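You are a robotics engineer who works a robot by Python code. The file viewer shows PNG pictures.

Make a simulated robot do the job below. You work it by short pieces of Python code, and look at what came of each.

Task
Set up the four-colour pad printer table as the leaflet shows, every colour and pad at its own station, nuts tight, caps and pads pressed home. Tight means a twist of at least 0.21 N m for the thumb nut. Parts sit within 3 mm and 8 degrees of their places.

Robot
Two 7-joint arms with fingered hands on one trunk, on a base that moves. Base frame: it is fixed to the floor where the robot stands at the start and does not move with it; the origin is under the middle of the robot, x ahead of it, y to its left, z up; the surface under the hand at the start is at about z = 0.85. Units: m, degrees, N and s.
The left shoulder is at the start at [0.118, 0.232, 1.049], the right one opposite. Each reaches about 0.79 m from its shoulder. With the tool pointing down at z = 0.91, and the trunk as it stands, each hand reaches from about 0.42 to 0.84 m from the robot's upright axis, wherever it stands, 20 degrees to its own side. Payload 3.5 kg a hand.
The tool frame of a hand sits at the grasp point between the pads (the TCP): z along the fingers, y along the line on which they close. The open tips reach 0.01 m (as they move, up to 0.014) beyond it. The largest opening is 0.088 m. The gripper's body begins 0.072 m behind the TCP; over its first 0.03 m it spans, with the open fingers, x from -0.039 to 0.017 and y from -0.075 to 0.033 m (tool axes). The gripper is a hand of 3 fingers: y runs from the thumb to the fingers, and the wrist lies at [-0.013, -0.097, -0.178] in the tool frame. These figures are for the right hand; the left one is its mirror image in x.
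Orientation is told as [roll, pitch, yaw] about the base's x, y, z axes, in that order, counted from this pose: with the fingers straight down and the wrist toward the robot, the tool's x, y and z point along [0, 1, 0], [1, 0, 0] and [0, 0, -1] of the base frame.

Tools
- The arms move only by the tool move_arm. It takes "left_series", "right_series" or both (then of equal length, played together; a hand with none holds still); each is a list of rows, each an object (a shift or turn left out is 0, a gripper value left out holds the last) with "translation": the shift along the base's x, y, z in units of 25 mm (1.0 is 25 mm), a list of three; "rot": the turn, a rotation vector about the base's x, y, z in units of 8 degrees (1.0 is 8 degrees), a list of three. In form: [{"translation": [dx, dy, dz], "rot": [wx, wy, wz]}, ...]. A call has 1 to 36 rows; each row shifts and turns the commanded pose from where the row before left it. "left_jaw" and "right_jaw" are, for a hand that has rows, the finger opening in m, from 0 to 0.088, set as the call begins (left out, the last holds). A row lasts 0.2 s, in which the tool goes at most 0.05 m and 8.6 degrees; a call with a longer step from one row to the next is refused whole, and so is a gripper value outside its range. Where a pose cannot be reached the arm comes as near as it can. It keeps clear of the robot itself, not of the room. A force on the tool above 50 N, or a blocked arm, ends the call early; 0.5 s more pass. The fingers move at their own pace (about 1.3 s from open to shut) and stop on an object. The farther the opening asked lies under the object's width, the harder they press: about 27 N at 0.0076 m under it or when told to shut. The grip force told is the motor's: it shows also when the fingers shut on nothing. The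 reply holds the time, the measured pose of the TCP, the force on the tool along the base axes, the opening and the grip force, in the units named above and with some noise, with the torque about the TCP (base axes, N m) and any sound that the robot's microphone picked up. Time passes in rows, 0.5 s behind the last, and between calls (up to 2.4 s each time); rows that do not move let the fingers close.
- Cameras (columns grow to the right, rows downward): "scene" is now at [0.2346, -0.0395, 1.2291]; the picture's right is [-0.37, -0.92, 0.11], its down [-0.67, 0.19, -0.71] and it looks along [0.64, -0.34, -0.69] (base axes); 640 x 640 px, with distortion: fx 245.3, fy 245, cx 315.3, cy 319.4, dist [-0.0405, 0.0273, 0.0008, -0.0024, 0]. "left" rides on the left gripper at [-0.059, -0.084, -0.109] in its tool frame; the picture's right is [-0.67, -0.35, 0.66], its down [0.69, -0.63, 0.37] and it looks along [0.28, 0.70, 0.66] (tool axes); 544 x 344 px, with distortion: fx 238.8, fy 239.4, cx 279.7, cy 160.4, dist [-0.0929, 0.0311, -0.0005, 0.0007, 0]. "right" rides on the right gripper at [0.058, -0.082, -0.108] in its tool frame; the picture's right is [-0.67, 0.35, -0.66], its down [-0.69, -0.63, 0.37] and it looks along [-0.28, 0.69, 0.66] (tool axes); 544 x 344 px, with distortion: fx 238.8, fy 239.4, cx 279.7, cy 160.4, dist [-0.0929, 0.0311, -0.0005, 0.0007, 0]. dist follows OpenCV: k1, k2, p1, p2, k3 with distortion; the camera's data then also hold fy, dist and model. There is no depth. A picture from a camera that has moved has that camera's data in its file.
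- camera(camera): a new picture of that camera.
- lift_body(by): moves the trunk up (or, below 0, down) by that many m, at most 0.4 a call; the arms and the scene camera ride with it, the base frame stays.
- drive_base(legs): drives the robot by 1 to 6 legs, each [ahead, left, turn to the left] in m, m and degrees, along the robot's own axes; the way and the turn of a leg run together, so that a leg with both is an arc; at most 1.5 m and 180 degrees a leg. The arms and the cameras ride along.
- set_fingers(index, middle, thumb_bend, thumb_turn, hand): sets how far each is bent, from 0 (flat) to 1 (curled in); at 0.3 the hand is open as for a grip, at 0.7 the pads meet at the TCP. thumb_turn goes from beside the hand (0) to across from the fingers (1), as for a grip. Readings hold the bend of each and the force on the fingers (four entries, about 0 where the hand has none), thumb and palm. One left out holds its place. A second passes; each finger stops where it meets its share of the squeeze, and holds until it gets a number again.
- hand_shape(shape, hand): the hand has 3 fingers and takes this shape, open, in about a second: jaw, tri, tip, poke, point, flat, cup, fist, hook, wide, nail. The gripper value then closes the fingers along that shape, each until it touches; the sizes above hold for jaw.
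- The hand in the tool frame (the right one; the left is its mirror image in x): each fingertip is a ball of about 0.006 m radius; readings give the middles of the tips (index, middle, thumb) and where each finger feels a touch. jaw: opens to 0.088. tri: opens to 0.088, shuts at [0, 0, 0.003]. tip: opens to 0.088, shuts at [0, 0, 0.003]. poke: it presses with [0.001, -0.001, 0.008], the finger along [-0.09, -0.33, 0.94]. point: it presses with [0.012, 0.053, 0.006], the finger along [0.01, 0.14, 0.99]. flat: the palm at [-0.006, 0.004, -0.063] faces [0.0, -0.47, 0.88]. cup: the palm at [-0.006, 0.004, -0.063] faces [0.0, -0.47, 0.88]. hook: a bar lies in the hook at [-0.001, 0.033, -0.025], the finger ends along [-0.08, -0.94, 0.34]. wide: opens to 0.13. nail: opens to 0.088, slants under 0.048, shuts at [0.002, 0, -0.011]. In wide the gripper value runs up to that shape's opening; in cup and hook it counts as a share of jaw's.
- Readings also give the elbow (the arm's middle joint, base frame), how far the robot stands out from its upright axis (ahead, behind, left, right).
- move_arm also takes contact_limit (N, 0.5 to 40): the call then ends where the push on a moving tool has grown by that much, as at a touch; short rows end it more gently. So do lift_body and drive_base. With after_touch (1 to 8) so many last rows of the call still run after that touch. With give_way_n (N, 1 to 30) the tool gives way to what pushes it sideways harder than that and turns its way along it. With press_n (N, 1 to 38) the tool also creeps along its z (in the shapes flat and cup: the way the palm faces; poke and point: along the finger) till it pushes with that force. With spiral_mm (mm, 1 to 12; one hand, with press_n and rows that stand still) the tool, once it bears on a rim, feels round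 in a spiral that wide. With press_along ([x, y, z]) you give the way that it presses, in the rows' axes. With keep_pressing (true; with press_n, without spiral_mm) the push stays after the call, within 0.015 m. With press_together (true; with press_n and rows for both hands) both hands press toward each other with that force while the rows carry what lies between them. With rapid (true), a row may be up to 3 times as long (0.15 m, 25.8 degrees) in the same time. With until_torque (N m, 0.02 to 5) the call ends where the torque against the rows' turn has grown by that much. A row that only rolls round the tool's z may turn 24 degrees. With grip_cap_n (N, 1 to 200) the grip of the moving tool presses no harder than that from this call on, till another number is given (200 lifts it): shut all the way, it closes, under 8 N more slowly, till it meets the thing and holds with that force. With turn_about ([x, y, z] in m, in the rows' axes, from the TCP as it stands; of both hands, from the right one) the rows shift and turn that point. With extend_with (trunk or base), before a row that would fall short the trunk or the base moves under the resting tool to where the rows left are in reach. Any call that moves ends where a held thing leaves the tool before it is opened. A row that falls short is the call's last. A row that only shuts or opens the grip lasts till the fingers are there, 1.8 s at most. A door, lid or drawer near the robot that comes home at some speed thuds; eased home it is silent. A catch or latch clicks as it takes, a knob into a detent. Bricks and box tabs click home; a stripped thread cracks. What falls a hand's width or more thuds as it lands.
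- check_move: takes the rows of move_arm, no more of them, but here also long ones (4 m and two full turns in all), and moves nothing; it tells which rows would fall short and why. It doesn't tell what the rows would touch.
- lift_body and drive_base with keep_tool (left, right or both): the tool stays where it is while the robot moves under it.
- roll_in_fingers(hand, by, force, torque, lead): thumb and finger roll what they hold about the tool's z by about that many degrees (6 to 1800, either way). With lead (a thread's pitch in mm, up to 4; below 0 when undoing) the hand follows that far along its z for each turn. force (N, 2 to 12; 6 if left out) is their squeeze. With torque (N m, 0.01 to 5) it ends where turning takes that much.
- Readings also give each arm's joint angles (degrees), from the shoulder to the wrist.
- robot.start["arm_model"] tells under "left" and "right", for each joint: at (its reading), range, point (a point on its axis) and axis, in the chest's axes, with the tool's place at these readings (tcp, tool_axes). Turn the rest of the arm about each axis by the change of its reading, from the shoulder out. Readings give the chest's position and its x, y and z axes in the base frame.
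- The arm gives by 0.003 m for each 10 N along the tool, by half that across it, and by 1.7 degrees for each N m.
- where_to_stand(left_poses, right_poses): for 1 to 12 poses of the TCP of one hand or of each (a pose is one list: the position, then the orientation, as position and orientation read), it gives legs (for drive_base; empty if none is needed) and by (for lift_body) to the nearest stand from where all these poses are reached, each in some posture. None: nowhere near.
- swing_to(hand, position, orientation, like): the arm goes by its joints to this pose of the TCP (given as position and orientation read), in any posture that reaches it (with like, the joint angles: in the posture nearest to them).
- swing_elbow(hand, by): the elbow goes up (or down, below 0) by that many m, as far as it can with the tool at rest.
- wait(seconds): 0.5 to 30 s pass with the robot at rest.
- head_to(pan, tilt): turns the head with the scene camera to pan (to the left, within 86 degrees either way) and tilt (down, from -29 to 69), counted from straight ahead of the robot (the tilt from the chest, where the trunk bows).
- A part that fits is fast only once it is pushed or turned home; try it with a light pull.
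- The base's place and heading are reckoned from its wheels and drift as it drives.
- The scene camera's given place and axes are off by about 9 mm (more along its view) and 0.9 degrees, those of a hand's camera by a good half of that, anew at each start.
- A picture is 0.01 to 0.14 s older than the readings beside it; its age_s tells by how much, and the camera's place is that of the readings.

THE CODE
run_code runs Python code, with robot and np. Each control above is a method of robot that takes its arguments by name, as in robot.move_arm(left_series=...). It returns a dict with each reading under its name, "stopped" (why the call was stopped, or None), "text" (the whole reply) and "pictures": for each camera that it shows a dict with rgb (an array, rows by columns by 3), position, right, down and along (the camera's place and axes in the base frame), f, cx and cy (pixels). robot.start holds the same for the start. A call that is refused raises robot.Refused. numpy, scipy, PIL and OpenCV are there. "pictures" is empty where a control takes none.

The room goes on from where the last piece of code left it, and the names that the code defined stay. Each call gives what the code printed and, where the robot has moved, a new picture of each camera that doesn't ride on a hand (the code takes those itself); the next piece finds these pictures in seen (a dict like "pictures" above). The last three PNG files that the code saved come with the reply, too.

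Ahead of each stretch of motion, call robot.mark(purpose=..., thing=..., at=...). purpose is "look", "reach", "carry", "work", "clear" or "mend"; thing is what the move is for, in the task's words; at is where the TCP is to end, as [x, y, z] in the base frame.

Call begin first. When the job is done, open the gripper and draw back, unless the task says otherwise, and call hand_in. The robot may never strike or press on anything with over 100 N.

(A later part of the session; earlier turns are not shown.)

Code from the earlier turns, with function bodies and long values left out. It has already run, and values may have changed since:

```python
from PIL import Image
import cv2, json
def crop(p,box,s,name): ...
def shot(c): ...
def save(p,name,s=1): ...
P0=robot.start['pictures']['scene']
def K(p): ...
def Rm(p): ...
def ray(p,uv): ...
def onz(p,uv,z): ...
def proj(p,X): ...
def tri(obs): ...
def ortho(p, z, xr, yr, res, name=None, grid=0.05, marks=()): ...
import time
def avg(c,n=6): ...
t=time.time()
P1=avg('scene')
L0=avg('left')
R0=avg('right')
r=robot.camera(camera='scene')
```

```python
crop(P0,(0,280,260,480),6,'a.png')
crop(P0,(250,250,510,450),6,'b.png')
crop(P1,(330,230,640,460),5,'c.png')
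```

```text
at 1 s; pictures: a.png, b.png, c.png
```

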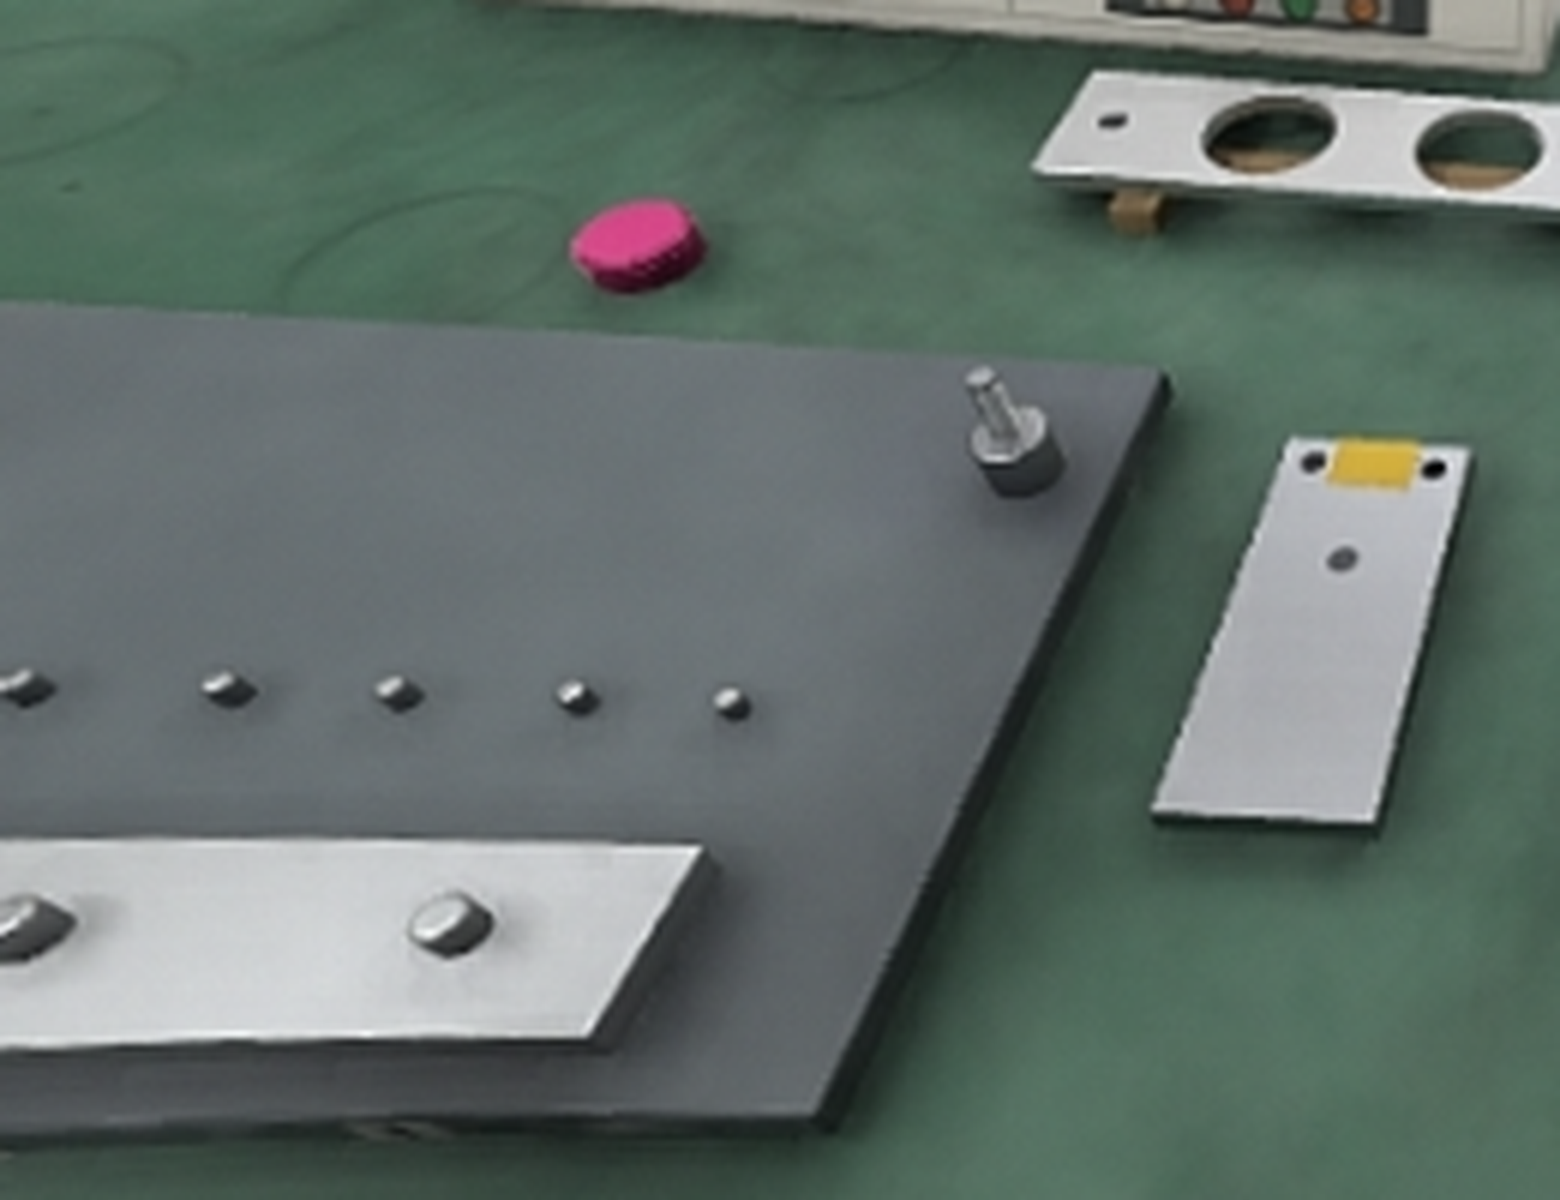

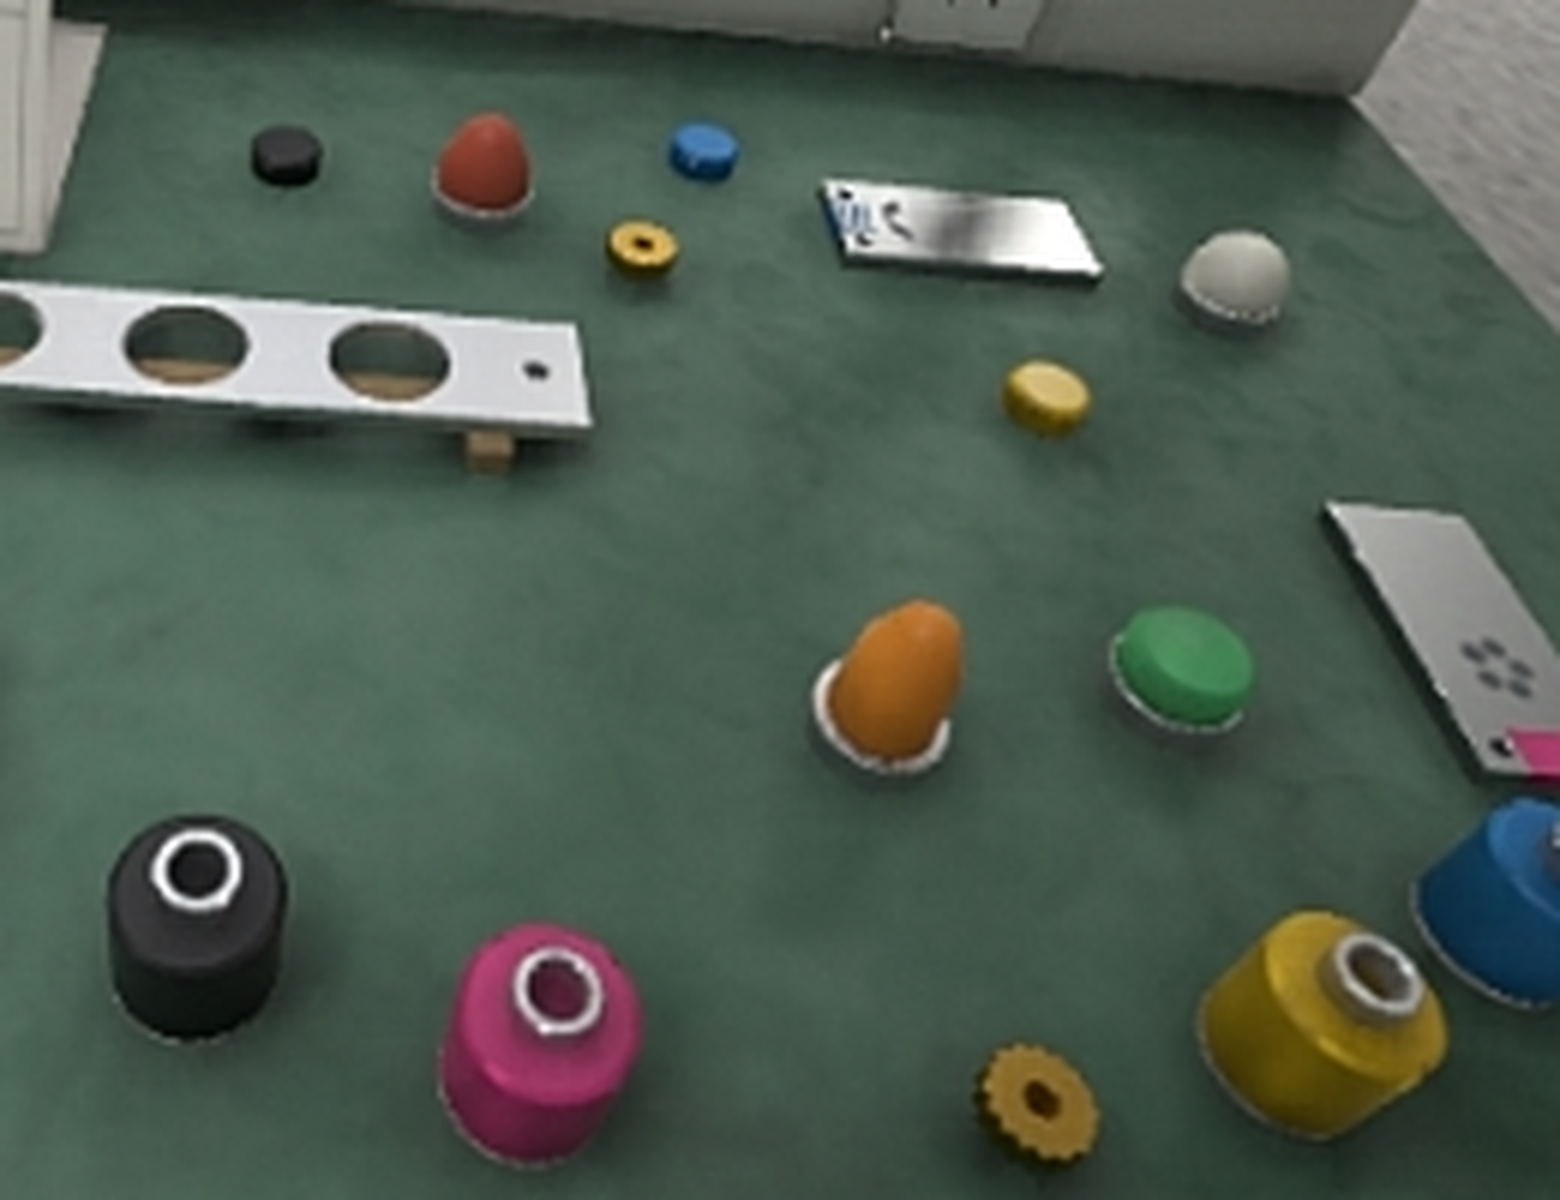

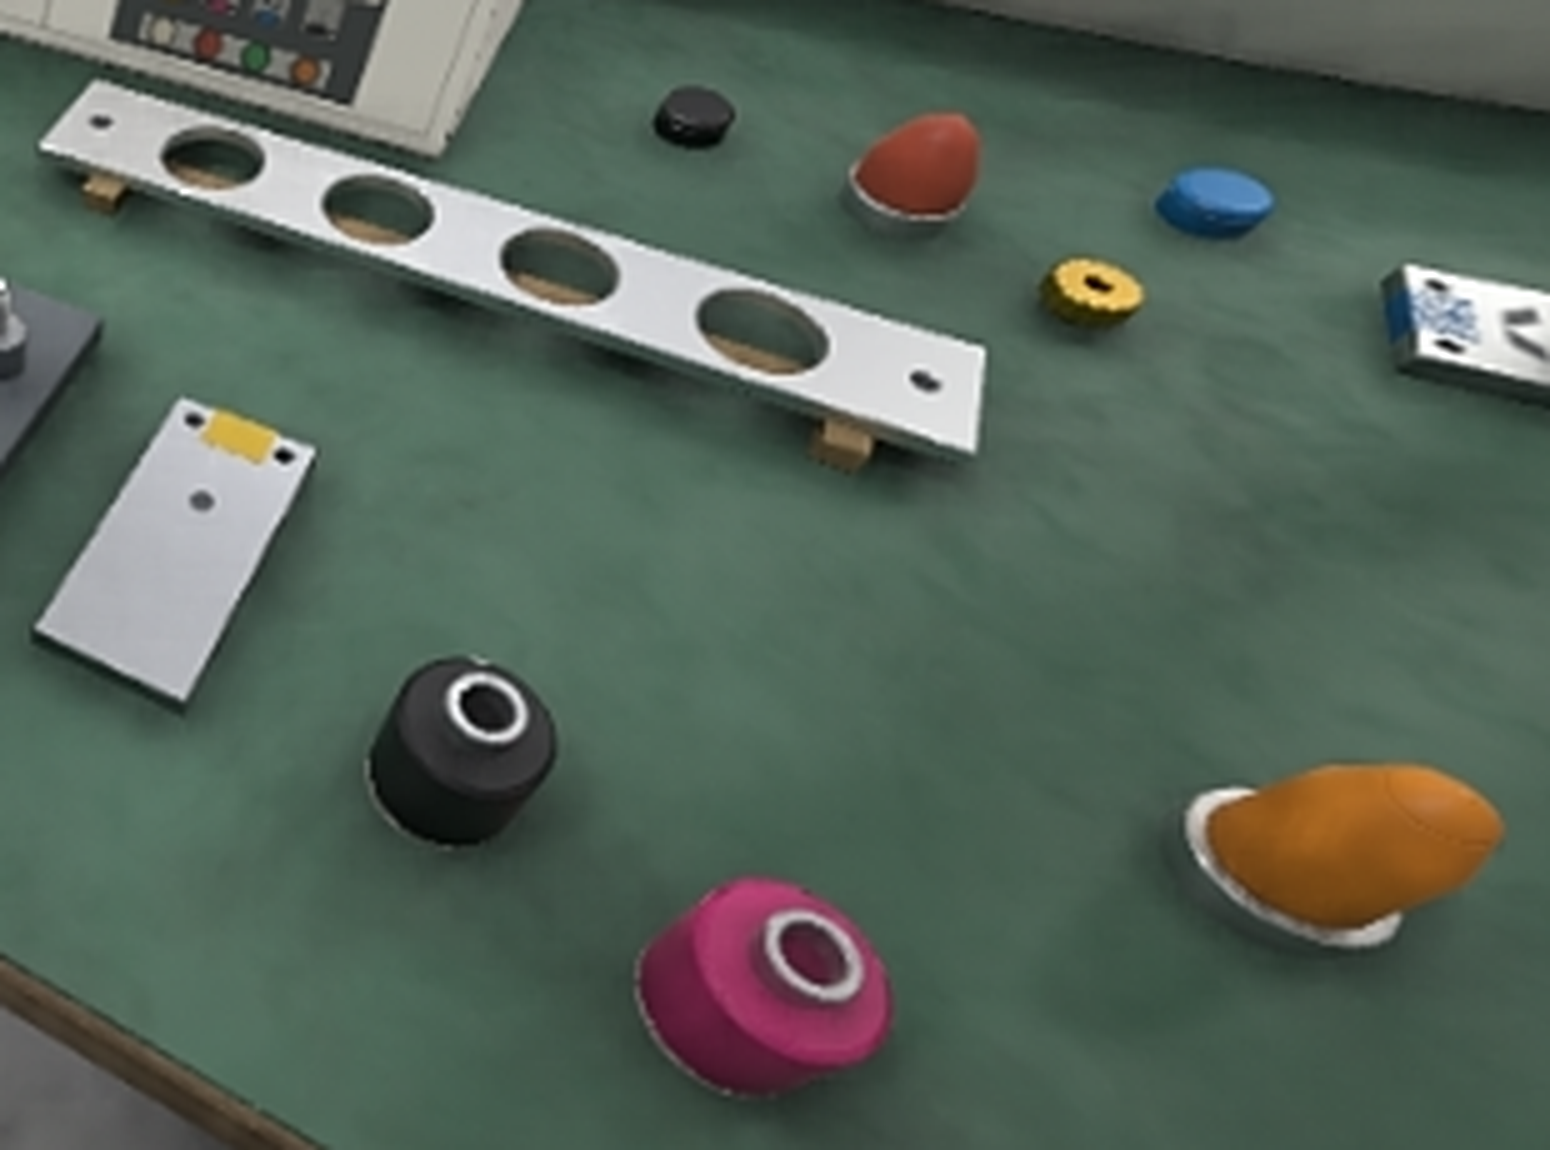

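```python
crop(P0,(420,270,640,470),6,'a.png')
crop(R0,(40,150,380,344),4,'b.png')
crop(R0,(200,90,400,300),6,'c.png')
```

```text
at 1 s; pictures: a.png, b.png, c.png
```

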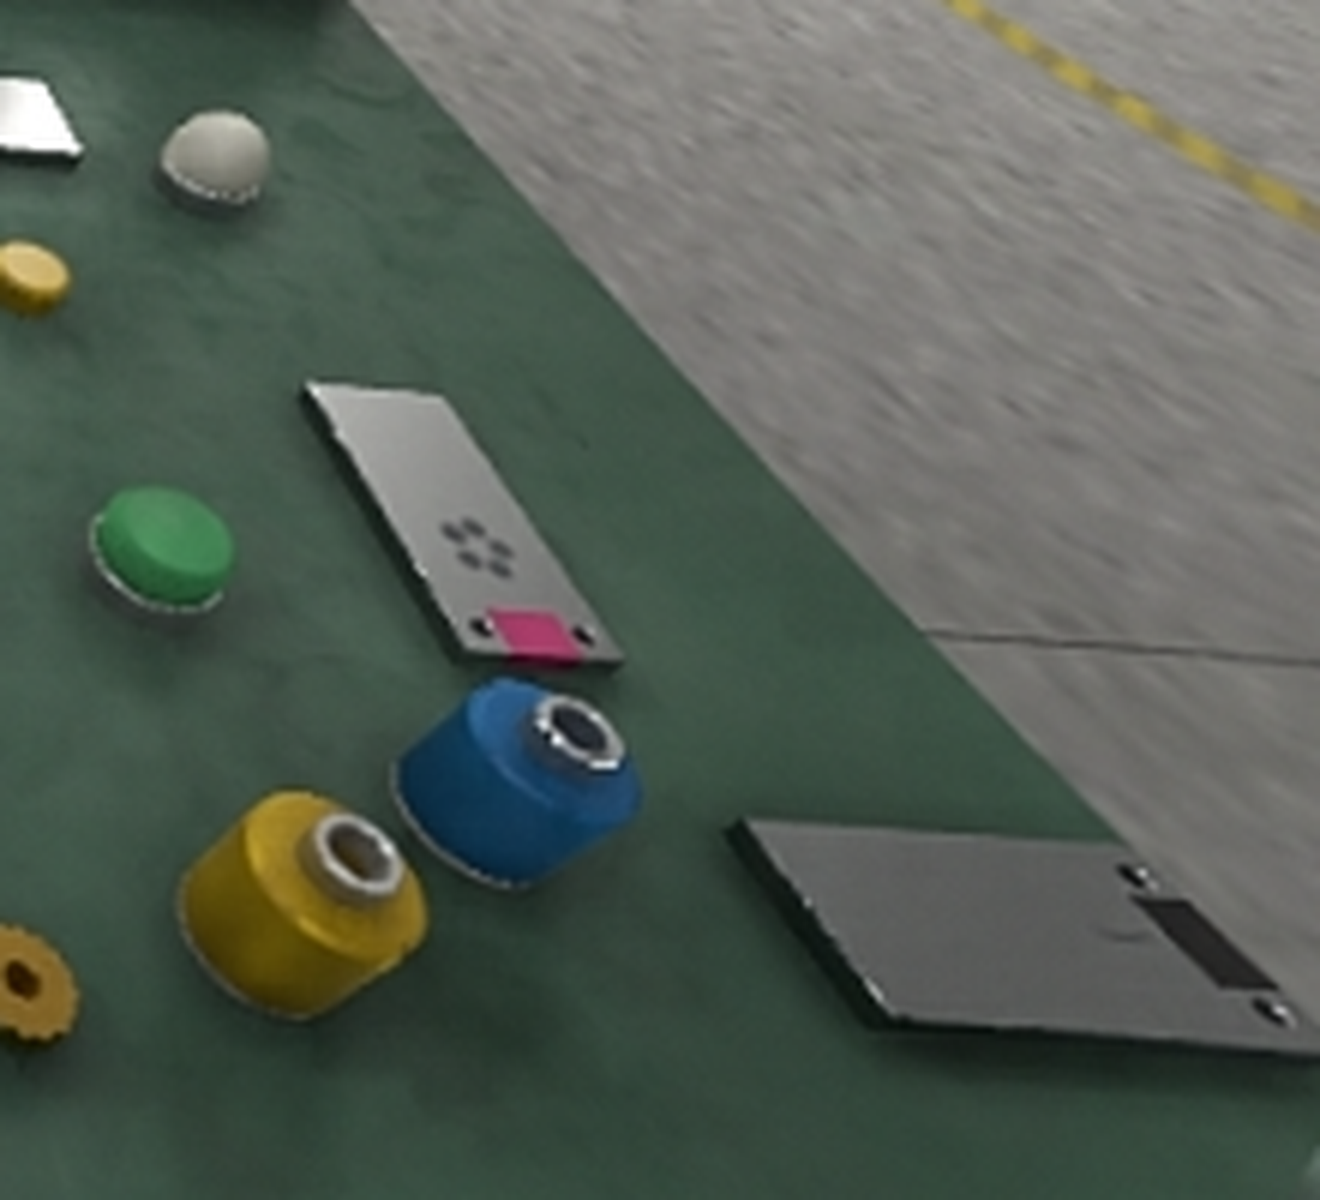

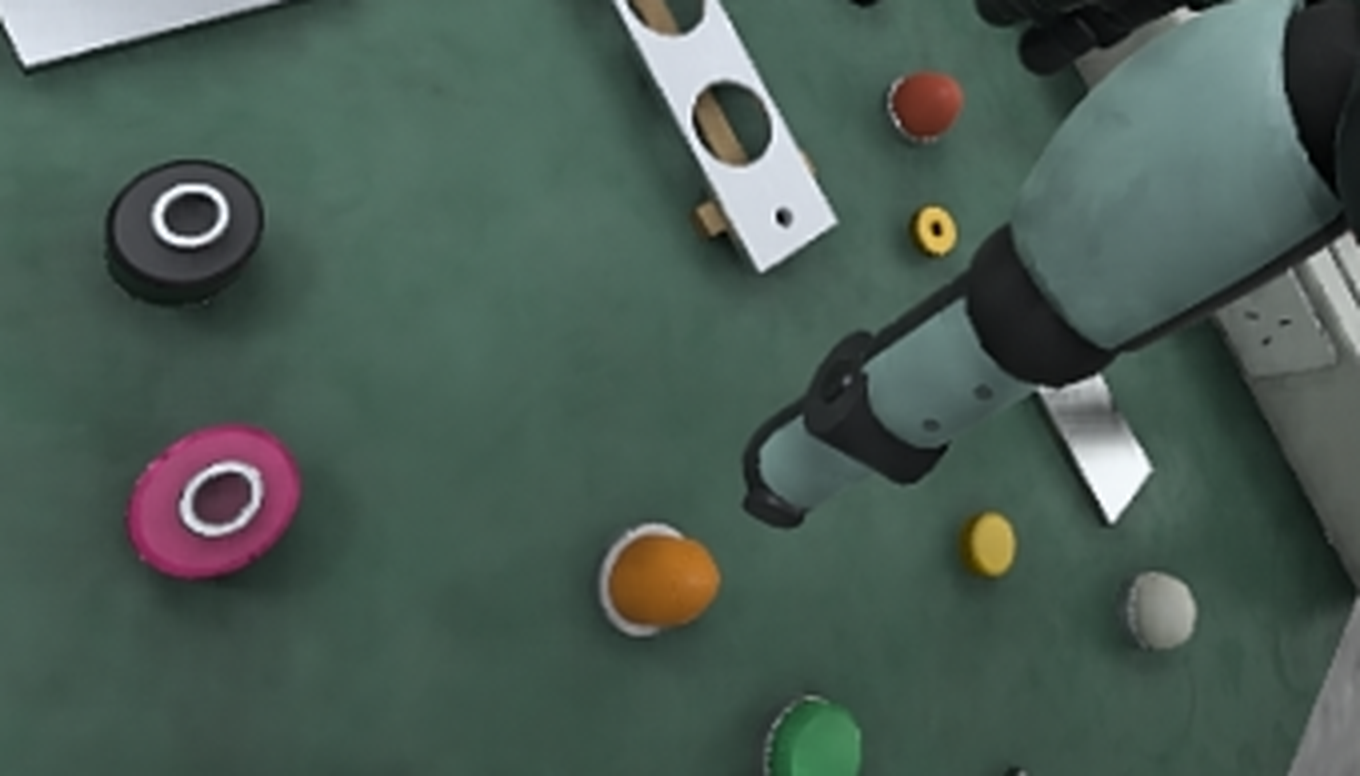

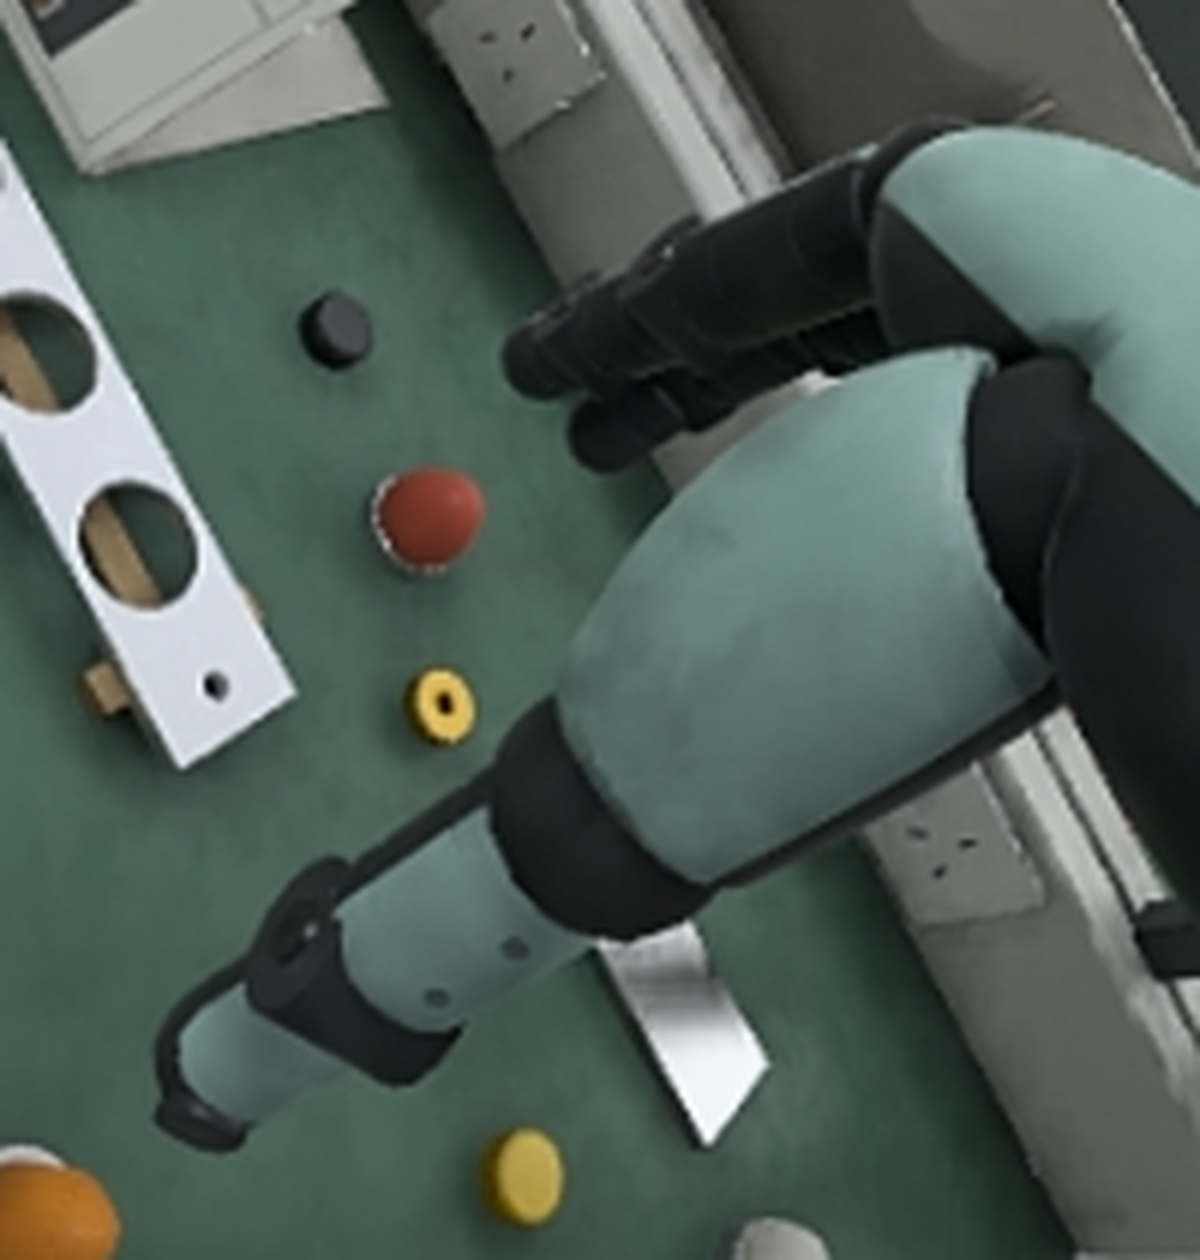

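```python
from scipy.spatial.transform import Rotation as Rot
from scipy.optimize import least_squares
np.set_printoptions(precision=4,suppress=True,linewidth=160)
PIC={}; OBS={}
def addpic(n,p,cam,stand=0): PIC[n]=dict(p=p,cam=cam,stand=stand); OBS.setdefault(n,{})
def addobs(n,o,s,d):
    for k,(X,Y) in d.items(): OBS[n][k]=(o[0]+(X+0.5)/s-0.5,o[1]+(Y+0.5)/s-0.5)
addpic('P0',P0,'scene');addpic('P1',P1,'scene');addpic('L0',L0,'left');addpic('R0',R0,'right')
addobs('P1',(140,230),6,dict(p1=(331,277),p2=(399,308),p3=(475,343),p4=(547,375),p5=(635,415),p6=(716,455),p7=(815,499),p8=(907,540),
 g1=(220,366),g2=(370,444),g3=(540,529),g4=(732,628),barFL=(122,385),barBL=(213,316),barBR=(880,648),barFR=(797,751),
 bFL=(42,388),bBL=(455,88),bBR=(1263,380),bFR=(915,876),sL=(380,65),sR=(1137,343),
 Y_a=(1357,477),Y_b=(1520,539),Y_c=(1361,840),Y_d=(1180,755),Y_h1=(1373,503),Y_h2=(1481,547),Y_dot=(1382,601),
 rFL=(1186,177),rBL=(1256,96),rhL=(1261,146),capM=(893,157)))
addobs('L0',(280,0),5,dict(p1=(207,1137),p2=(288,1112),p3=(394,1082),p4=(496,1053),p5=(620,1016),p6=(742,979),p7=(891,933),p8=(1040,888),
 g1=(254,1289),g2=(471,1244),g3=(738,1186),g4=(1072,1113),barBR=(1210,997),barFR=(1316,1163),bBL=(60,910),bBR=(1076,462),sL=(55,955),sR=(1051,532),
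 rBL=(655,300),rFL=(710,403),rhL=(730,321),capM=(453,631)))
addobs('R0',(0,0),5,dict(p8=(59,313),sR=(447,345),bBR=(594,469),Y_a=(586,590),Y_b=(654,722),Y_c=(232,835),Y_d=(149,665),Y_h1=(573,615),Y_h2=(617,706),Y_dot=(486,683),
 rFL=(733,290),rBL=(858,288),rBR=(1247,1026),rFR=(1152,1091),rhL=(815,321),rhR=(1180,1021),cupK=(438,1019),nut2=(1371,1035),capM=(519,67),capK=(1285,723)))
addobs('R0',(40,150),4,dict(cupM=(222,499),capY=(993,544)))
addobs('R0',(200,90),6,dict(B_c=(709,1147),B_d=(771,1065),lf1=(90,175),lf2=(388,104)))
addobs('P0',(0,280),6,dict(p5=(218,686),p6=(392,689),p7=(571,694),p8=(727,699),g4=(438,919),barBR=(704,845),barFR=(589,1036),bBR=(1166,371),bFR=(814,1113),sR=(981,377),
 Y_a=(1289,437),Y_b=(1474,448),Y_c=(1377,822),Y_d=(1151,813),Y_h1=(1313,462),Y_h2=(1434,469),Y_dot=(1342,559),rFL=(1031,170),rBL=(1094,70),rhL=(1113,121),capM=(632,232)))
addobs('P0',(250,250),6,dict(rBR=(576,324),rFR=(593,425),rhR=(537,371),nut2=(643,244),capK=(286,146),capB=(705,143),capY=(1051,384),cupK=(197,870),cupM=(558,991),cupY=(1378,974),nut1=(1042,1098),
  B_a=(823,180),B_b=(846,257),B_c=(1104,272),B_d=(1061,200),lf2=(107,27)))
addobs('P1',(330,230),5,dict(rBR=(986,347),rFR=(975,453),rhR=(926,381),nut2=(1098,283),capK=(697,105),capB=(1221,190),cupK=(488,708),cupM=(814,956),B_a=(1407,265),B_b=(1420,362)))
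GROUPS=[['p%d'%i for i in range(1,9)],['g1','g2','g3','g4'],['barFL','barBL','barBR','barFR'],['bFL','bBL','bBR','bFR'],['sL','sR'],
 ['Y_a','Y_b','Y_c','Y_d','Y_h1','Y_h2','Y_dot','B_a','B_b','B_c','B_d'],['rFL','rBL','rBR','rFR','rhL','rhR'],['cupK','cupM','cupY'],['capM','capK','capB','capY'],['nut1','nut2']]
MOUNT={c:np.zeros(6) for c in ['scene','left','right']}
STAND={0:np.zeros(3)}
PN={}
LM={}
ZFIX={}
def corr(p,m,st=np.zeros(3),pn=np.zeros(6)):
    R=Rm(p); pos=np.array(p['position'],float)+R.T@m[:3]+pn[:3]
    R=(Rot.from_rotvec(pn[3:]).as_matrix()@R.T@Rot.from_rotvec(m[3:]).as_matrix()).T
    c,s=np.cos(st[2]),np.sin(st[2]); Z=np.array([[c,-s,0],[s,c,0],[0,0,1]])
    pos=Z@pos+np.array([st[0],st[1],0]); R=R@Z.T
    q=dict(p); q['position']=pos;q['right'],q['down'],q['along']=R; return q
def CP(n): 
    d=PIC[n]; return corr(d['p'],MOUNT[d['cam']],STAND[d['stand']],PN.get(n,np.zeros(6)))
EXTRA=[]
def BA(verbose=True,sig=0.35):
    names=sorted({k for n in OBS for k in OBS[n]})
    for k in names:
        if k not in LM:
            ob=[(CP(n),OBS[n][k]) for n in OBS if k in OBS[n]]
            X=onz(*ob[0],0.86)
            LM[k]=X
    pics=[n for n in OBS if OBS[n]]; sts=[s for s in STAND if s!=0]; cams=list(MOUNT)
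    x0=np.concatenate([MOUNT[c] for c in cams]+[STAND[s] for s in sts]+[PN.get(n,np.zeros(6)) for n in pics]+[LM[k] for k in names])
    idx={k:i for i,k in enumerate(names)}
    def unpack(x):
        i=0;M={};S={0:np.zeros(3)};N={}
        for c in cams: M[c]=x[i:i+6];i+=6
        for s in sts: S[s]=x[i:i+3];i+=3
        for n in pics: N[n]=x[i:i+6];i+=6
        return M,S,N,x[i:].reshape(-1,3)
    oi={n:[idx[k] for k in OBS[n]] for n in pics}; ou={n:np.array(list(OBS[n].values())) for n in pics}
    def res(x):
        M,S,N,X=unpack(x); r=[]
        for n in pics:
            d=PIC[n]; q=corr(d['p'],M[d['cam']],S[d['stand']],N[n])
            r.append(((proj(q,X[oi[n]])-ou[n])/sig).ravel())
        for c in cams:
            f=1 if c=='scene' else 0.6
            r.append(M[c]/(np.array([.005,.005,.008,.009,.009,.009])*f))
        for s in sts: r.append(S[s]/np.array([.03,.03,.05]))
        for n in pics: r.append(N[n]/np.array([.0004]*3+[.0018]*3))
        for g in GROUPS:
            z=np.array([X[idx[k],2] for k in g if k in idx])
            if len(z)>1: r.append((z-z.mean())/0.0002)
        for k,(z,s) in ZFIX.items():
            if k in idx: r.append([(X[idx[k],2]-z)/s])
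        r.append((X[:,2]-0.86)/0.2)
        for f in EXTRA: r.append(np.atleast_1d(f(lambda k:X[idx[k]],M,S)))
        return np.concatenate(r)
    s=least_squares(res,x0,loss='soft_l1',f_scale=2.0,x_scale=0.001,max_nfev=30)
    M,S,N,X=unpack(s.x)
    MOUNT.update(M);STAND.update(S);PN.update(N)
    for k in names: LM[k]=X[idx[k]].copy()
    C=np.linalg.pinv(s.jac.T@s.jac); sd=unpack(np.sqrt(np.diag(C)))
    global SD; SD={k:sd[3][idx[k]] for k in names}
    if verbose:
        for c in cams: print(c,M[c][:3]*1000,np.degrees(M[c][3:]),'sd',sd[0][c][:3]*1000,np.degrees(sd[0][c][3:]))
        for t in sts: print('stand',t,S[t][:2]*1000,np.degrees(S[t][2]))
        for n in pics:
            e=proj(CP(n),X[oi[n]])-ou[n]; en=np.linalg.norm(e,axis=1)
            print(n,'rms %.2f'%np.sqrt((en**2).mean()),[(k,round(v,1)) for k,v in zip(OBS[n],en) if v>0.9],(N[n][:3]*1000).round(1),np.degrees(N[n][3:]).round(2))
BA()
for k in LM: print(k,LM[k],(SD[k]*1000).round(1))
```

```text
scene [-2.2221 -1.6333 -1.3057] [0.2136 0.2365 1.147 ] sd [1.2558 2.4759 2.531 ] [0.1788 0.1946 0.175 ]
left [1.1516 1.841  2.1308] [-0.3678 -0.1098  0.0778] sd [2.632  2.0039 3.698 ] [0.2517 0.2597 0.2028]
right [  4.3988   4.1903 -12.082 ] [ 0.0416 -0.3307 -0.1392] sd [2.5809 2.2544 3.1385] [0.203  0.2511 0.1955]
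P0 rms 0.28 [] [-0.1  0.1 -0. ] [-0.01  0.   -0.02]
P1 rms 0.24 [] [ 0.1 -0.1  0. ] [ 0.03 -0.   -0.01]
L0 rms 0.18 [] [-0.  0. -0.] [0.03 0.02 0.02]
R0 rms 0.24 [] [-0.1 -0.1  0.1] [0.01 0.02 0.03]
B_a [ 0.68   -0.4926  0.8512] [6.9 7.8 7.1]
B_b [ 0.6246 -0.4679  0.8512] [6.1 7.4 7.1]
B_c [ 0.5818 -0.5831  0.8512] [5.7 9.1 7.1]
B_d [ 0.6342 -0.606   0.8512] [6.4 9.6 7.1]
Y_a [ 0.561  -0.01    0.8512] [5.  2.2 7.1]
Y_b [ 0.5398 -0.0617  0.8512] [4.7 2.4 7.1]
Y_c [ 0.4281 -0.0146  0.8512] [3.4 1.9 7.1]
Y_d [0.4499 0.0371 0.8511] [3.6 1.9 7.1]
Y_dot [ 0.5107 -0.0184  0.8512] [4.3 2.1 7.1]
Y_h1 [ 0.5499 -0.0153  0.8512] [4.8 2.2 7.1]
Y_h2 [ 0.5353 -0.0493  0.8512] [4.7 2.3 7.1]
bBL [0.7474 0.3868 0.8576] [7.9 5.8 7. ]
bBR [0.5957 0.0228 0.8576] [5.4 2.3 7. ]
bFL [0.5526 0.4682 0.8576] [5.4 6.7 7. ]
bFR [0.4007 0.1045 0.8576] [3.1 2.2 7. ]
barBL [0.5825 0.4074 0.8705] [5.6 5.7 6.8]
barBR [0.4645 0.1264 0.8705] [3.8 2.3 6.8]
barFL [0.5453 0.4227 0.8705] [5.2 5.9 6.8]
barFR [0.428  0.1419 0.8705] [3.4 2.4 6.8]
capB [ 0.7192 -0.4465  0.855 ] [7.5 7.4 7.1]
capK [ 0.7656 -0.2489  0.855 ] [7.9 4.8 7.1]
capM [0.713  0.1804 0.855 ] [7.1 3.4 7.1]
capY [ 0.5226 -0.4953  0.855 ] [4.8 7.8 7.1]
cupK [ 0.4133 -0.0959  0.8942] [3.2 2.4 6.5]
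cupM [ 0.3534 -0.1672  0.8941] [2.6 3.  6.5]
cupY [ 0.2803 -0.3725  0.8941] [2.3 5.6 6.5]
g1 [0.5489 0.381  0.88  ] [5.  5.2 6.7]
g2 [0.5193 0.3101 0.88  ] [4.6 4.3 6.7]
g3 [0.4897 0.2389 0.88  ] [4.1 3.4 6.7]
g4 [0.4597 0.168  0.8801] [3.7 2.6 6.6]
lf1 [ 0.7192 -0.131   0.86  ] [180.3   7.5 200. ]
lf2 [ 0.9094 -0.2038  0.843 ] [12.3  4.8  8.9]
nut1 [ 0.2947 -0.2901  0.8556] [2.2 4.9 7.5]
nut2 [ 0.6552 -0.3748  0.8556] [6.8 6.5 7.5]
p1 [0.6104 0.375  0.8663] [5.8 5.3 6.8]
p2 [0.5973 0.3419 0.8662] [5.6 4.9 6.8]
p3 [0.5811 0.304  0.8662] [5.4 4.3 6.8]
p4 [0.5669 0.2706 0.8663] [5.1 3.9 6.8]
p5 [0.5509 0.233  0.8662] [4.9 3.5 6.8]
p6 [0.5367 0.1992 0.8662] [4.7 3.1 6.8]
p7 [0.5212 0.1619 0.8662] [4.5 2.7 6.8]
p8 [0.5072 0.1283 0.8662] [4.3 2.4 6.8]
rBL [0.7573 0.0362 0.8609] [7.6 2.8 7. ]
rBR [ 0.6088 -0.3148  0.8609] [5.7 5.2 7. ]
rFL [0.7032 0.0595 0.8608] [6.8 2.6 7. ]
rFR [ 0.5547 -0.2927  0.8609] [5.  4.9 7. ]
rhL [0.7237 0.0315 0.8609] [7.1 2.6 7. ]
rhR [ 0.5883 -0.287   0.8609] [5.4 4.9 7. ]
sL [0.6962 0.3793 0.9015] [7.  5.5 6.4]
sR [0.5653 0.062  0.9015] [4.9 2.2 6.4]
at 1 s; pictures: none, as the robot has not moved
```

```python
def cuv(o,s,X,Y): return (o[0]+(X+0.5)/s-0.5,o[1]+(Y+0.5)/s-0.5)
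def below(n,top,uv):
    q=CP(n); zs=np.linspace(0,0.03,301); e=np.linalg.norm(proj(q,np.array(top)-np.outer(zs,[0,0,1]))-uv,axis=1); return zs[e.argmin()],e.min()
q=CP('P0')
for t,b in [((745,818),(724,830)),((893,1018),(871,1029)),((308,382),(299,396)),((466,652),(452,661))]:
    T=onz(q,cuv((420,270),6,*t),0.8512); print(T,below('P0',T,cuv((420,270),6,*b)))
print(below('P0',LM['Y_c'],cuv((0,280),6,1376,838)),below('P0',LM['bFR'],cuv((0,280),6,833,1131)),below('P0',LM['barFR'],cuv((0,280),6,607,1052)))
print(below('P1',LM['B_a'],cuv((330,230),5,1381,286)),below('P1',LM['Y_c'],cuv((330,230),5,184,714)))
for k,uv in dict(M_a=(308,382),M_b=(441,394),M_c=(626,660),M_d=(466,652),K_a=(745,818),K_b=(893,1018),K_h1=(1140,875),K_h2=(1275,1010),M_h1=(485,626),M_h2=(587,635)).items():
    print(k,onz(q,cuv((420,270),6,*uv),0.8512))
AM=robot.start['arm_model']
def fk(side,qd):
    m=AM[side]; R=np.eye(3); t=np.zeros(3); pts=[]
    for i in range(7):
        a=np.array(m['axis'][i]); a/=np.linalg.norm(a); p=np.array(m['point'][i]); pts.append(R@p+t)
        Ri=Rot.from_rotvec(a*np.radians(qd[i]-m['at'][i])).as_matrix()
        t=R@(p-Ri@p)+t; R=R@Ri
    return R@np.array(m['tcp'])+t, R@np.array(m['tool_axes']).T, np.array(pts)
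R_DOWN=np.array([[0,1,0],[1,0,0],[0,0,-1.]]).T
def Rori(o): return Rot.from_euler('xyz',o,degrees=True).as_matrix()@R_DOWN
def ori(R): return Rot.from_matrix(R@R_DOWN.T).as_euler('xyz',degrees=True)
for s in ['left','right']:
    p,R,pts=fk(s,AM[s]['at']); C=np.array(robot.start['chest axes']).T; c=np.array(robot.start['chest position'])
    print(C@p+c,ori(C@R)); print((pts@C.T+c))
# bench frame
e=LM['bBL']-LM['bBR']; e2=LM['bFL']-LM['bFR']; print(np.degrees(np.arctan2(e[1],e[0]))-90,np.degrees(np.arctan2(e2[1],e2[0]))-90)
```

```text
[ 0.2497 -0.5472  0.8512] (np.float64(0.008499999999999999), np.float64(0.12846273489101817))
[ 0.1972 -0.524   0.8512] (np.float64(0.0075), np.float64(0.26430046354039166))
[ 0.4356 -0.5661  0.8512] (np.float64(0.007599999999999999), np.float64(0.2570727834374022))
[ 0.3235 -0.5141  0.8512] (np.float64(0.006699999999999999), np.float64(0.4501007766909859))
(np.float64(0.0089), np.float64(0.756574339509695)) (np.float64(0.010799999999999999), np.float64(0.5528876810606015)) (np.float64(0.0083), np.float64(0.7255769913306181))
(np.float64(0.010899999999999998), np.float64(0.2883946032935758)) (np.float64(0.0087), np.float64(0.2545190744803613))
M_a [ 0.4356 -0.5661  0.8512]
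M_b [ 0.4125 -0.6171  0.8512]
M_c [ 0.3014 -0.5677  0.8512]
M_d [ 0.3235 -0.5141  0.8512]
K_a [ 0.2497 -0.5472  0.8512]
K_b [ 0.1972 -0.524   0.8512]
K_h1 [ 0.1959 -0.6495  0.8512]
K_h2 [ 0.1623 -0.6345  0.8512]
M_h1 [ 0.3285 -0.5307  0.8512]
M_h2 [ 0.313  -0.5639  0.8512]
[0.487  0.2687 1.1534] [-0.0335 -0.1531  0.0516]
[[0.0926 0.1725 1.0277]
 [0.1176 0.2315 1.0487]
 [0.1553 0.3086 1.0769]
 [0.2591 0.4737 1.162 ]
 [0.3119 0.4252 1.2257]
 [0.3896 0.2814 1.331 ]
 [0.4228 0.2814 1.2871]]
[ 0.4171 -0.2009  1.176 ] [ 0.0337 -0.1087 -0.0106]
[[ 0.0926 -0.1735  1.0278]
 [ 0.1147 -0.2306  1.056 ]
 [ 0.1506 -0.3026  1.0971]
 [ 0.2465 -0.4532  1.2128]
 [ 0.2805 -0.3856  1.2717]
 [ 0.3199 -0.2136  1.3536]
 [ 0.353  -0.2137  1.3097]]
-22.616755826813872 -22.656195978137234
at 1 s; pictures: none, as the robot has not moved
```

```python
TH=np.radians(-22.64); RB=Rot.from_euler('z',TH).as_matrix()
def toB(X): return np.array(X)@RB
def frB(U): return RB@np.array(U,float)
for k in LM: print(k,toB(LM[k]))
CH_R=np.array(robot.start['chest axes']).T; CH_p=np.array(robot.start['chest position'])+np.array([0.005,0,-0.002])
def fkfast(side,q):
    m=AM[side]; A=np.array(m['axis']); A/=np.linalg.norm(A,axis=1)[:,None]; Pp=np.array(m['point'])
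    Rs=Rot.from_rotvec(A*np.radians(np.array(q)-m['at'])[:,None]).as_matrix()
    R=np.eye(3);t=np.zeros(3);pts=[];axs=[]
    for i in range(7):
        pts.append(R@Pp[i]+t);axs.append(R@A[i]); t=R@(Pp[i]-Rs[i]@Pp[i])+t; R=R@Rs[i]
    return R@np.array(m['tcp'])+t,R@np.array(m['tool_axes']).T,np.array(pts),np.array(axs)
def ik(side,p,R,q0,it=60):
    lim=np.array(AM[side]['range']); q=np.array(q0,float)
    for _ in range(it):
        t,Rt,pts,axs=fkfast(side,q); e=np.r_[p-t,0.3*Rot.from_matrix(R@Rt.T).as_rotvec()]
        if np.linalg.norm(e)<3e-4: return q,pts
        J=np.vstack([np.cross(axs,t-pts).T,0.3*axs.T])
        dq=J.T@np.linalg.solve(J@J.T+1e-4*np.eye(6),e); dq=np.degrees(dq); dq*=min(1,25/np.abs(dq).max())
        q=np.clip(q+dq,lim[:,0]+2,lim[:,1]-2)
    return None,None
def robo(st,U,yaw):
    # stand st=(u,v,heading rel bench) ; returns pose in robot frame
    Z=Rot.from_euler('z',st[2],degrees=True).as_matrix()
    return Z.T@(np.array(U,float)-[st[0],st[1],0]), yaw-st[2]
rng=np.random.default_rng(0)
def sols(side,st,U,yaw,n=14,dz=0):
    p,y=robo(st,U,yaw); pc=CH_R.T@(p-CH_p-[0,0,dz]); Rc=CH_R.T@Rori([0,0,y]); lim=np.array(AM[side]['range']); out=[]
    for i in range(n):
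        q0=np.array(AM[side]['at']) if i==0 else rng.uniform(lim[:,0],lim[:,1])
        if i: q0[:4]=np.array(AM[side]['at'])[:4]+rng.normal(0,25,4)
        q,pts=ik(side,pc,Rc,q0)
        if q is not None:
            el=CH_R@pts[3]+CH_p+[0,0,dz]
            if el[2]>0.95: out.append((q.round(0),el.round(2),np.minimum(q-lim[:,0],lim[:,1]-q).min().round(0)))
    return out
for nm,side,st,U,yaw in [('Ypick','left',(0,0,22.6),(0.46,0.178,0.855),90),('Yplace','left',(0,0,22.6),(0.47,0.563,0.87),-90),('Ypick','right',(0,0.55,0),(0.46,0.178,0.855),-90),('Yplace','right',(0,0.55,0),(0.47,0.563,0.87),90)]:
    print(nm,side)
    for s in sols(side,st,U,yaw): print('  ',s)
```

```text
B_a [ 0.8173 -0.1929  0.8512]
B_b [ 0.7566 -0.1914  0.8512]
B_c [ 0.7615 -0.3142  0.8512]
B_d [ 0.8186 -0.3152  0.8512]
Y_a [0.5216 0.2067 0.8512]
Y_b [0.522  0.1509 0.8512]
Y_c [0.4007 0.1513 0.8512]
Y_d [0.401  0.2075 0.8511]
Y_dot [0.4785 0.1796 0.8512]
Y_h1 [0.5134 0.1976 0.8512]
Y_h2 [0.513  0.1606 0.8512]
bBL [0.5409 0.6447 0.8576]
bBR [0.5411 0.2503 0.8576]
bFL [0.3297 0.6448 0.8576]
bFR [0.3296 0.2507 0.8576]
barBL [0.3808 0.6002 0.8705]
barBR [0.3801 0.2955 0.8705]
barFL [0.3406 0.6    0.8705]
barFR [0.3404 0.2957 0.8705]
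capB [ 0.8356 -0.1352  0.855 ]
capK [0.8024 0.065  0.855 ]
capM [0.5886 0.4409 0.855 ]
capY [ 0.673 -0.256  0.855]
cupK [0.4183 0.0706 0.8942]
cupM [ 0.3905 -0.0182  0.8941]
cupY [ 0.4021 -0.2359  0.8941]
g1 [0.36   0.5629 0.88  ]
g2 [0.3599 0.4861 0.88  ]
g3 [0.36  0.409 0.88 ]
g4 [0.3596 0.332  0.8801]
lf1 [0.7142 0.1559 0.86  ]
lf2 [0.9177 0.162  0.843 ]
nut1 [ 0.3836 -0.1543  0.8556]
nut2 [ 0.749  -0.0937  0.8556]
p1 [0.419  0.5811 0.8663]
p2 [0.4196 0.5454 0.8662]
p3 [0.4193 0.5042 0.8662]
p4 [0.419  0.4679 0.8663]
p5 [0.4187 0.4271 0.8662]
p6 [0.4187 0.3904 0.8662]
p7 [0.4187 0.35   0.8662]
p8 [0.4187 0.3137 0.8662]
rBL [0.685  0.325  0.8609]
rBR [ 0.683  -0.0562  0.8609]
rFL [0.6261 0.3256 0.8608]
rFR [ 0.6246 -0.0566  0.8609]
rhL [0.6558 0.3076 0.8609]
rhR [ 0.6534 -0.0384  0.8609]
sL [0.4965 0.6181 0.9015]
sR [0.4979 0.2748 0.9015]
Ypick left
   (array([ 151.,    8., -130.,   88.,  152.,  -85.,  170.]), array([0.33, 0.09, 1.22]), np.float64(2.0))
   (array([ 118.,   21.,  -89.,   89., -147.,  142.,  -78.]), array([0.42, 0.18, 1.1 ]), np.float64(17.0))
   (array([ 127.,   20., -101.,   89., -125.,  123.,  -66.]), array([0.4 , 0.17, 1.14]), np.float64(39.0))
   (array([ 151.,    8., -130.,   88.,  -79.,   86.,  -59.]), array([0.33, 0.09, 1.22]), np.float64(17.0))
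   (array([ 151.,    8., -130.,   88.,  152.,  -85.,  170.]), array([0.33, 0.09, 1.22]), np.float64(2.0))
   (array([ 151.,    8., -130.,   88.,  152.,  -85.,  170.]), array([0.33, 0.09, 1.22]), np.float64(2.0))
   (array([ 151.,    8., -130.,   88.,  152.,  -85.,  170.]), array([0.33, 0.09, 1.22]), np.float64(2.0))
   (array([ 151.,    8., -130.,   88.,  152.,  -85.,  170.]), array([0.33, 0.09, 1.22]), np.float64(2.0))
Yplace left
Ypick right
   (array([  99.,   88.,  -86.,  124., -155.,  135.,  -84.]), array([ 0.27, -0.49,  1.1 ]), np.float64(9.0))
   (array([ 113.,   87., -104.,  124., -146.,  125.,  -76.]), array([ 0.27, -0.48,  1.13]), np.float64(18.0))
   (array([ 126.,   85., -120.,  123., -139.,  116.,  -70.]), array([ 0.28, -0.47,  1.16]), np.float64(21.0))
   (array([ 104.,   88.,  -92.,  124., -152.,  132.,  -81.]), array([ 0.27, -0.49,  1.11]), np.float64(12.0))
   (array([ 114.,   87., -105.,  124., -146.,  125.,  -76.]), array([ 0.27, -0.48,  1.13]), np.float64(18.0))
   (array([  73.,   84.,  -54.,  123.,  142., -162., -145.]), array([ 0.27, -0.5 ,  1.05]), np.float64(2.0))
   (array([ 103.,   88.,  -92.,  124.,  124., -132., -165.]), array([ 0.27, -0.49,  1.11]), np.float64(7.0))
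   (array([  89.,   87.,  -74.,  124., -162.,  143.,  -91.]), array([ 0.27, -0.49,  1.08]), np.float64(2.0))
Yplace right
   (array([ 133.,   49., -116.,  108.,  -44.,   28.,  131.]), array([ 0.38, -0.31,  1.19]), np.float64(31.0))
   (array([117.,  53., -96., 109., -74.,  42., 147.]), array([ 0.39, -0.34,  1.13]), np.float64(25.0))
   (array([  94.,   49.,  -66.,  108., -101.,   67.,  148.]), array([ 0.4 , -0.36,  1.03]), np.float64(24.0))
   (array([ 146.,   40., -134.,  108., -162.,  -24.,  -77.]), array([ 0.36, -0.26,  1.24]), np.float64(2.0))
   (array([ 141.,   44., -127.,  108.,  -16.,   24.,  109.]), array([ 0.37, -0.28,  1.22]), np.float64(20.0))
   (array([ 94.,  50., -67., 108., 116., -67.,   5.]), array([ 0.4 , -0.36,  1.03]), np.float64(36.0))
   (array([ 146.,   40., -134.,  108., -162.,  -24.,  -77.]), array([ 0.36, -0.26,  1.24]), np.float64(2.0))
   (array([ 146.,   40., -134.,  108., -162.,  -24.,  -77.]), array([ 0.36, -0.26,  1.24]), np.float64(2.0))
   (array([ 148.,   38., -138.,  108., -152.,  -25.,  -85.]), array([ 0.35, -0.24,  1.25]), np.float64(9.0))
at 1 s; pictures: none, as the robot has not moved
```

```python
S=robot.head_to.__doc__
ST=dict(r=r)
def upd(r):
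    global CUR
    if r and 'left_position' in r: CUR=r
    return r
CUR=robot.start
def pose(side): return np.array(CUR[side+'_position'],float),Rori(CUR[side+'_orientation'])
def rowsto(p0,R0,p1,R1):
    return dict(translation=list((np.array(p1)-p0)/0.025),rot=list(np.degrees(Rot.from_matrix(R1@R0.T).as_rotvec())/8))
def chk(side,wps):
    p,R=pose(side); rows=[]
    for P,o in wps:
        R1=Rori(o); rows.append(rowsto(p,R,P,R1)); p,R=np.array(P),R1
    r=robot.check_move(**{side+'_series':rows}); return r['text']
H=-22.64
Yc=frB((0.461,0.179,0.855)); Mc=np.array([0.368,-0.566,0.855]); print(toB(Mc))
print(chk('left',[(Yc+[0,0,0.1],[0,0,H+90]),(Yc,[0,0,H+90])]))
print(chk('right',[(Mc+[0,0,0.1],[0,0,H+90]),(Mc,[0,0,H+90])]))
print(chk('right',[(Mc+[0,0,0.1],[0,0,H-90]),(Mc,[0,0,H-90])]))
print(chk('right',[(Yc+[0,0,0.1],[0,0,H-90]),(Yc,[0,0,H-90])]))
print(robot.where_to_stand(left_poses=[list(Yc)+[0,0,H+90]],right_poses=[list(Mc)+[0,0,H+90]])['text'])
pl=lambda v:list(frB((0.471,v,0.87)))
print(robot.where_to_stand(left_poses=[list(Yc)+[0,0,H+90],pl(0.563)+[0,0,H-90]])['text'])
print(robot.where_to_stand(right_poses=[list(Yc)+[0,0,H-90],pl(0.563)+[0,0,H+90]])['text'])
print(robot.where_to_stand(right_poses=[list(Mc)+[0,0,H+90],pl(0.486)+[0,0,H+90]])['text'])
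print(robot.where_to_stand(right_poses=[list(frB((0.415,-0.47,0.855)))+[0,0,H+180],pl(0.332)+[0,0,H+90]])['text'])
print(robot.where_to_stand(right_poses=[list(frB((0.788,-0.253,0.855)))+[0,0,H],pl(0.409)+[0,0,H+90]])['text'])
```

```text
[ 0.5575 -0.3807  0.855 ]
left hand would fall short: row 2 (row 2: the arm would meet the robot's body; short by 0.014 m and 0.0 degrees; another posture of the arm reaches the last pose; with extend_with the robot looks for a place from which the rows are in reach)
left fingertips at the last pose, as now bent (base frame): [[0.517, 0.031, 0.855], [0.504, 0.037, 0.854], [0.474, -0.059, 0.856]]
right hand would fall short: row 1, 2 (row 1: joint 7 at its end (1 is at the shoulder); short by 0.353 m and 55.0 degrees; another posture of the arm reaches the last pose; with extend_with the robot looks for a place from which the rows are in reach)
right fingertips at the last pose, as now bent (base frame): [[0.381, -0.519, 0.855], [0.394, -0.523, 0.854], [0.348, -0.612, 0.856]]
every row is in reach
right fingertips at the last pose, as now bent (base frame): [[0.353, -0.613, 0.855], [0.339, -0.608, 0.854], [0.386, -0.52, 0.856]]
every row is in reach
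right fingertips at the last pose, as now bent (base frame): [[0.479, -0.059, 0.855], [0.466, -0.055, 0.854], [0.512, 0.034, 0.856]]
legs: [[0.075, 0.0, 0.0]]
by: 0.0
legs: [[0.15, 0.075, 0.0]]
by: 0.0
legs: [[0.15, 0.225, 0.0]]
by: 0.0
legs: [[0.15, 0.075, 0.0]]
by: 0.0
legs: []
by: -0.1
legs: [[0.0, 0.0, 15.0]]
by: -0.1
at 1 s; pictures: scene
```

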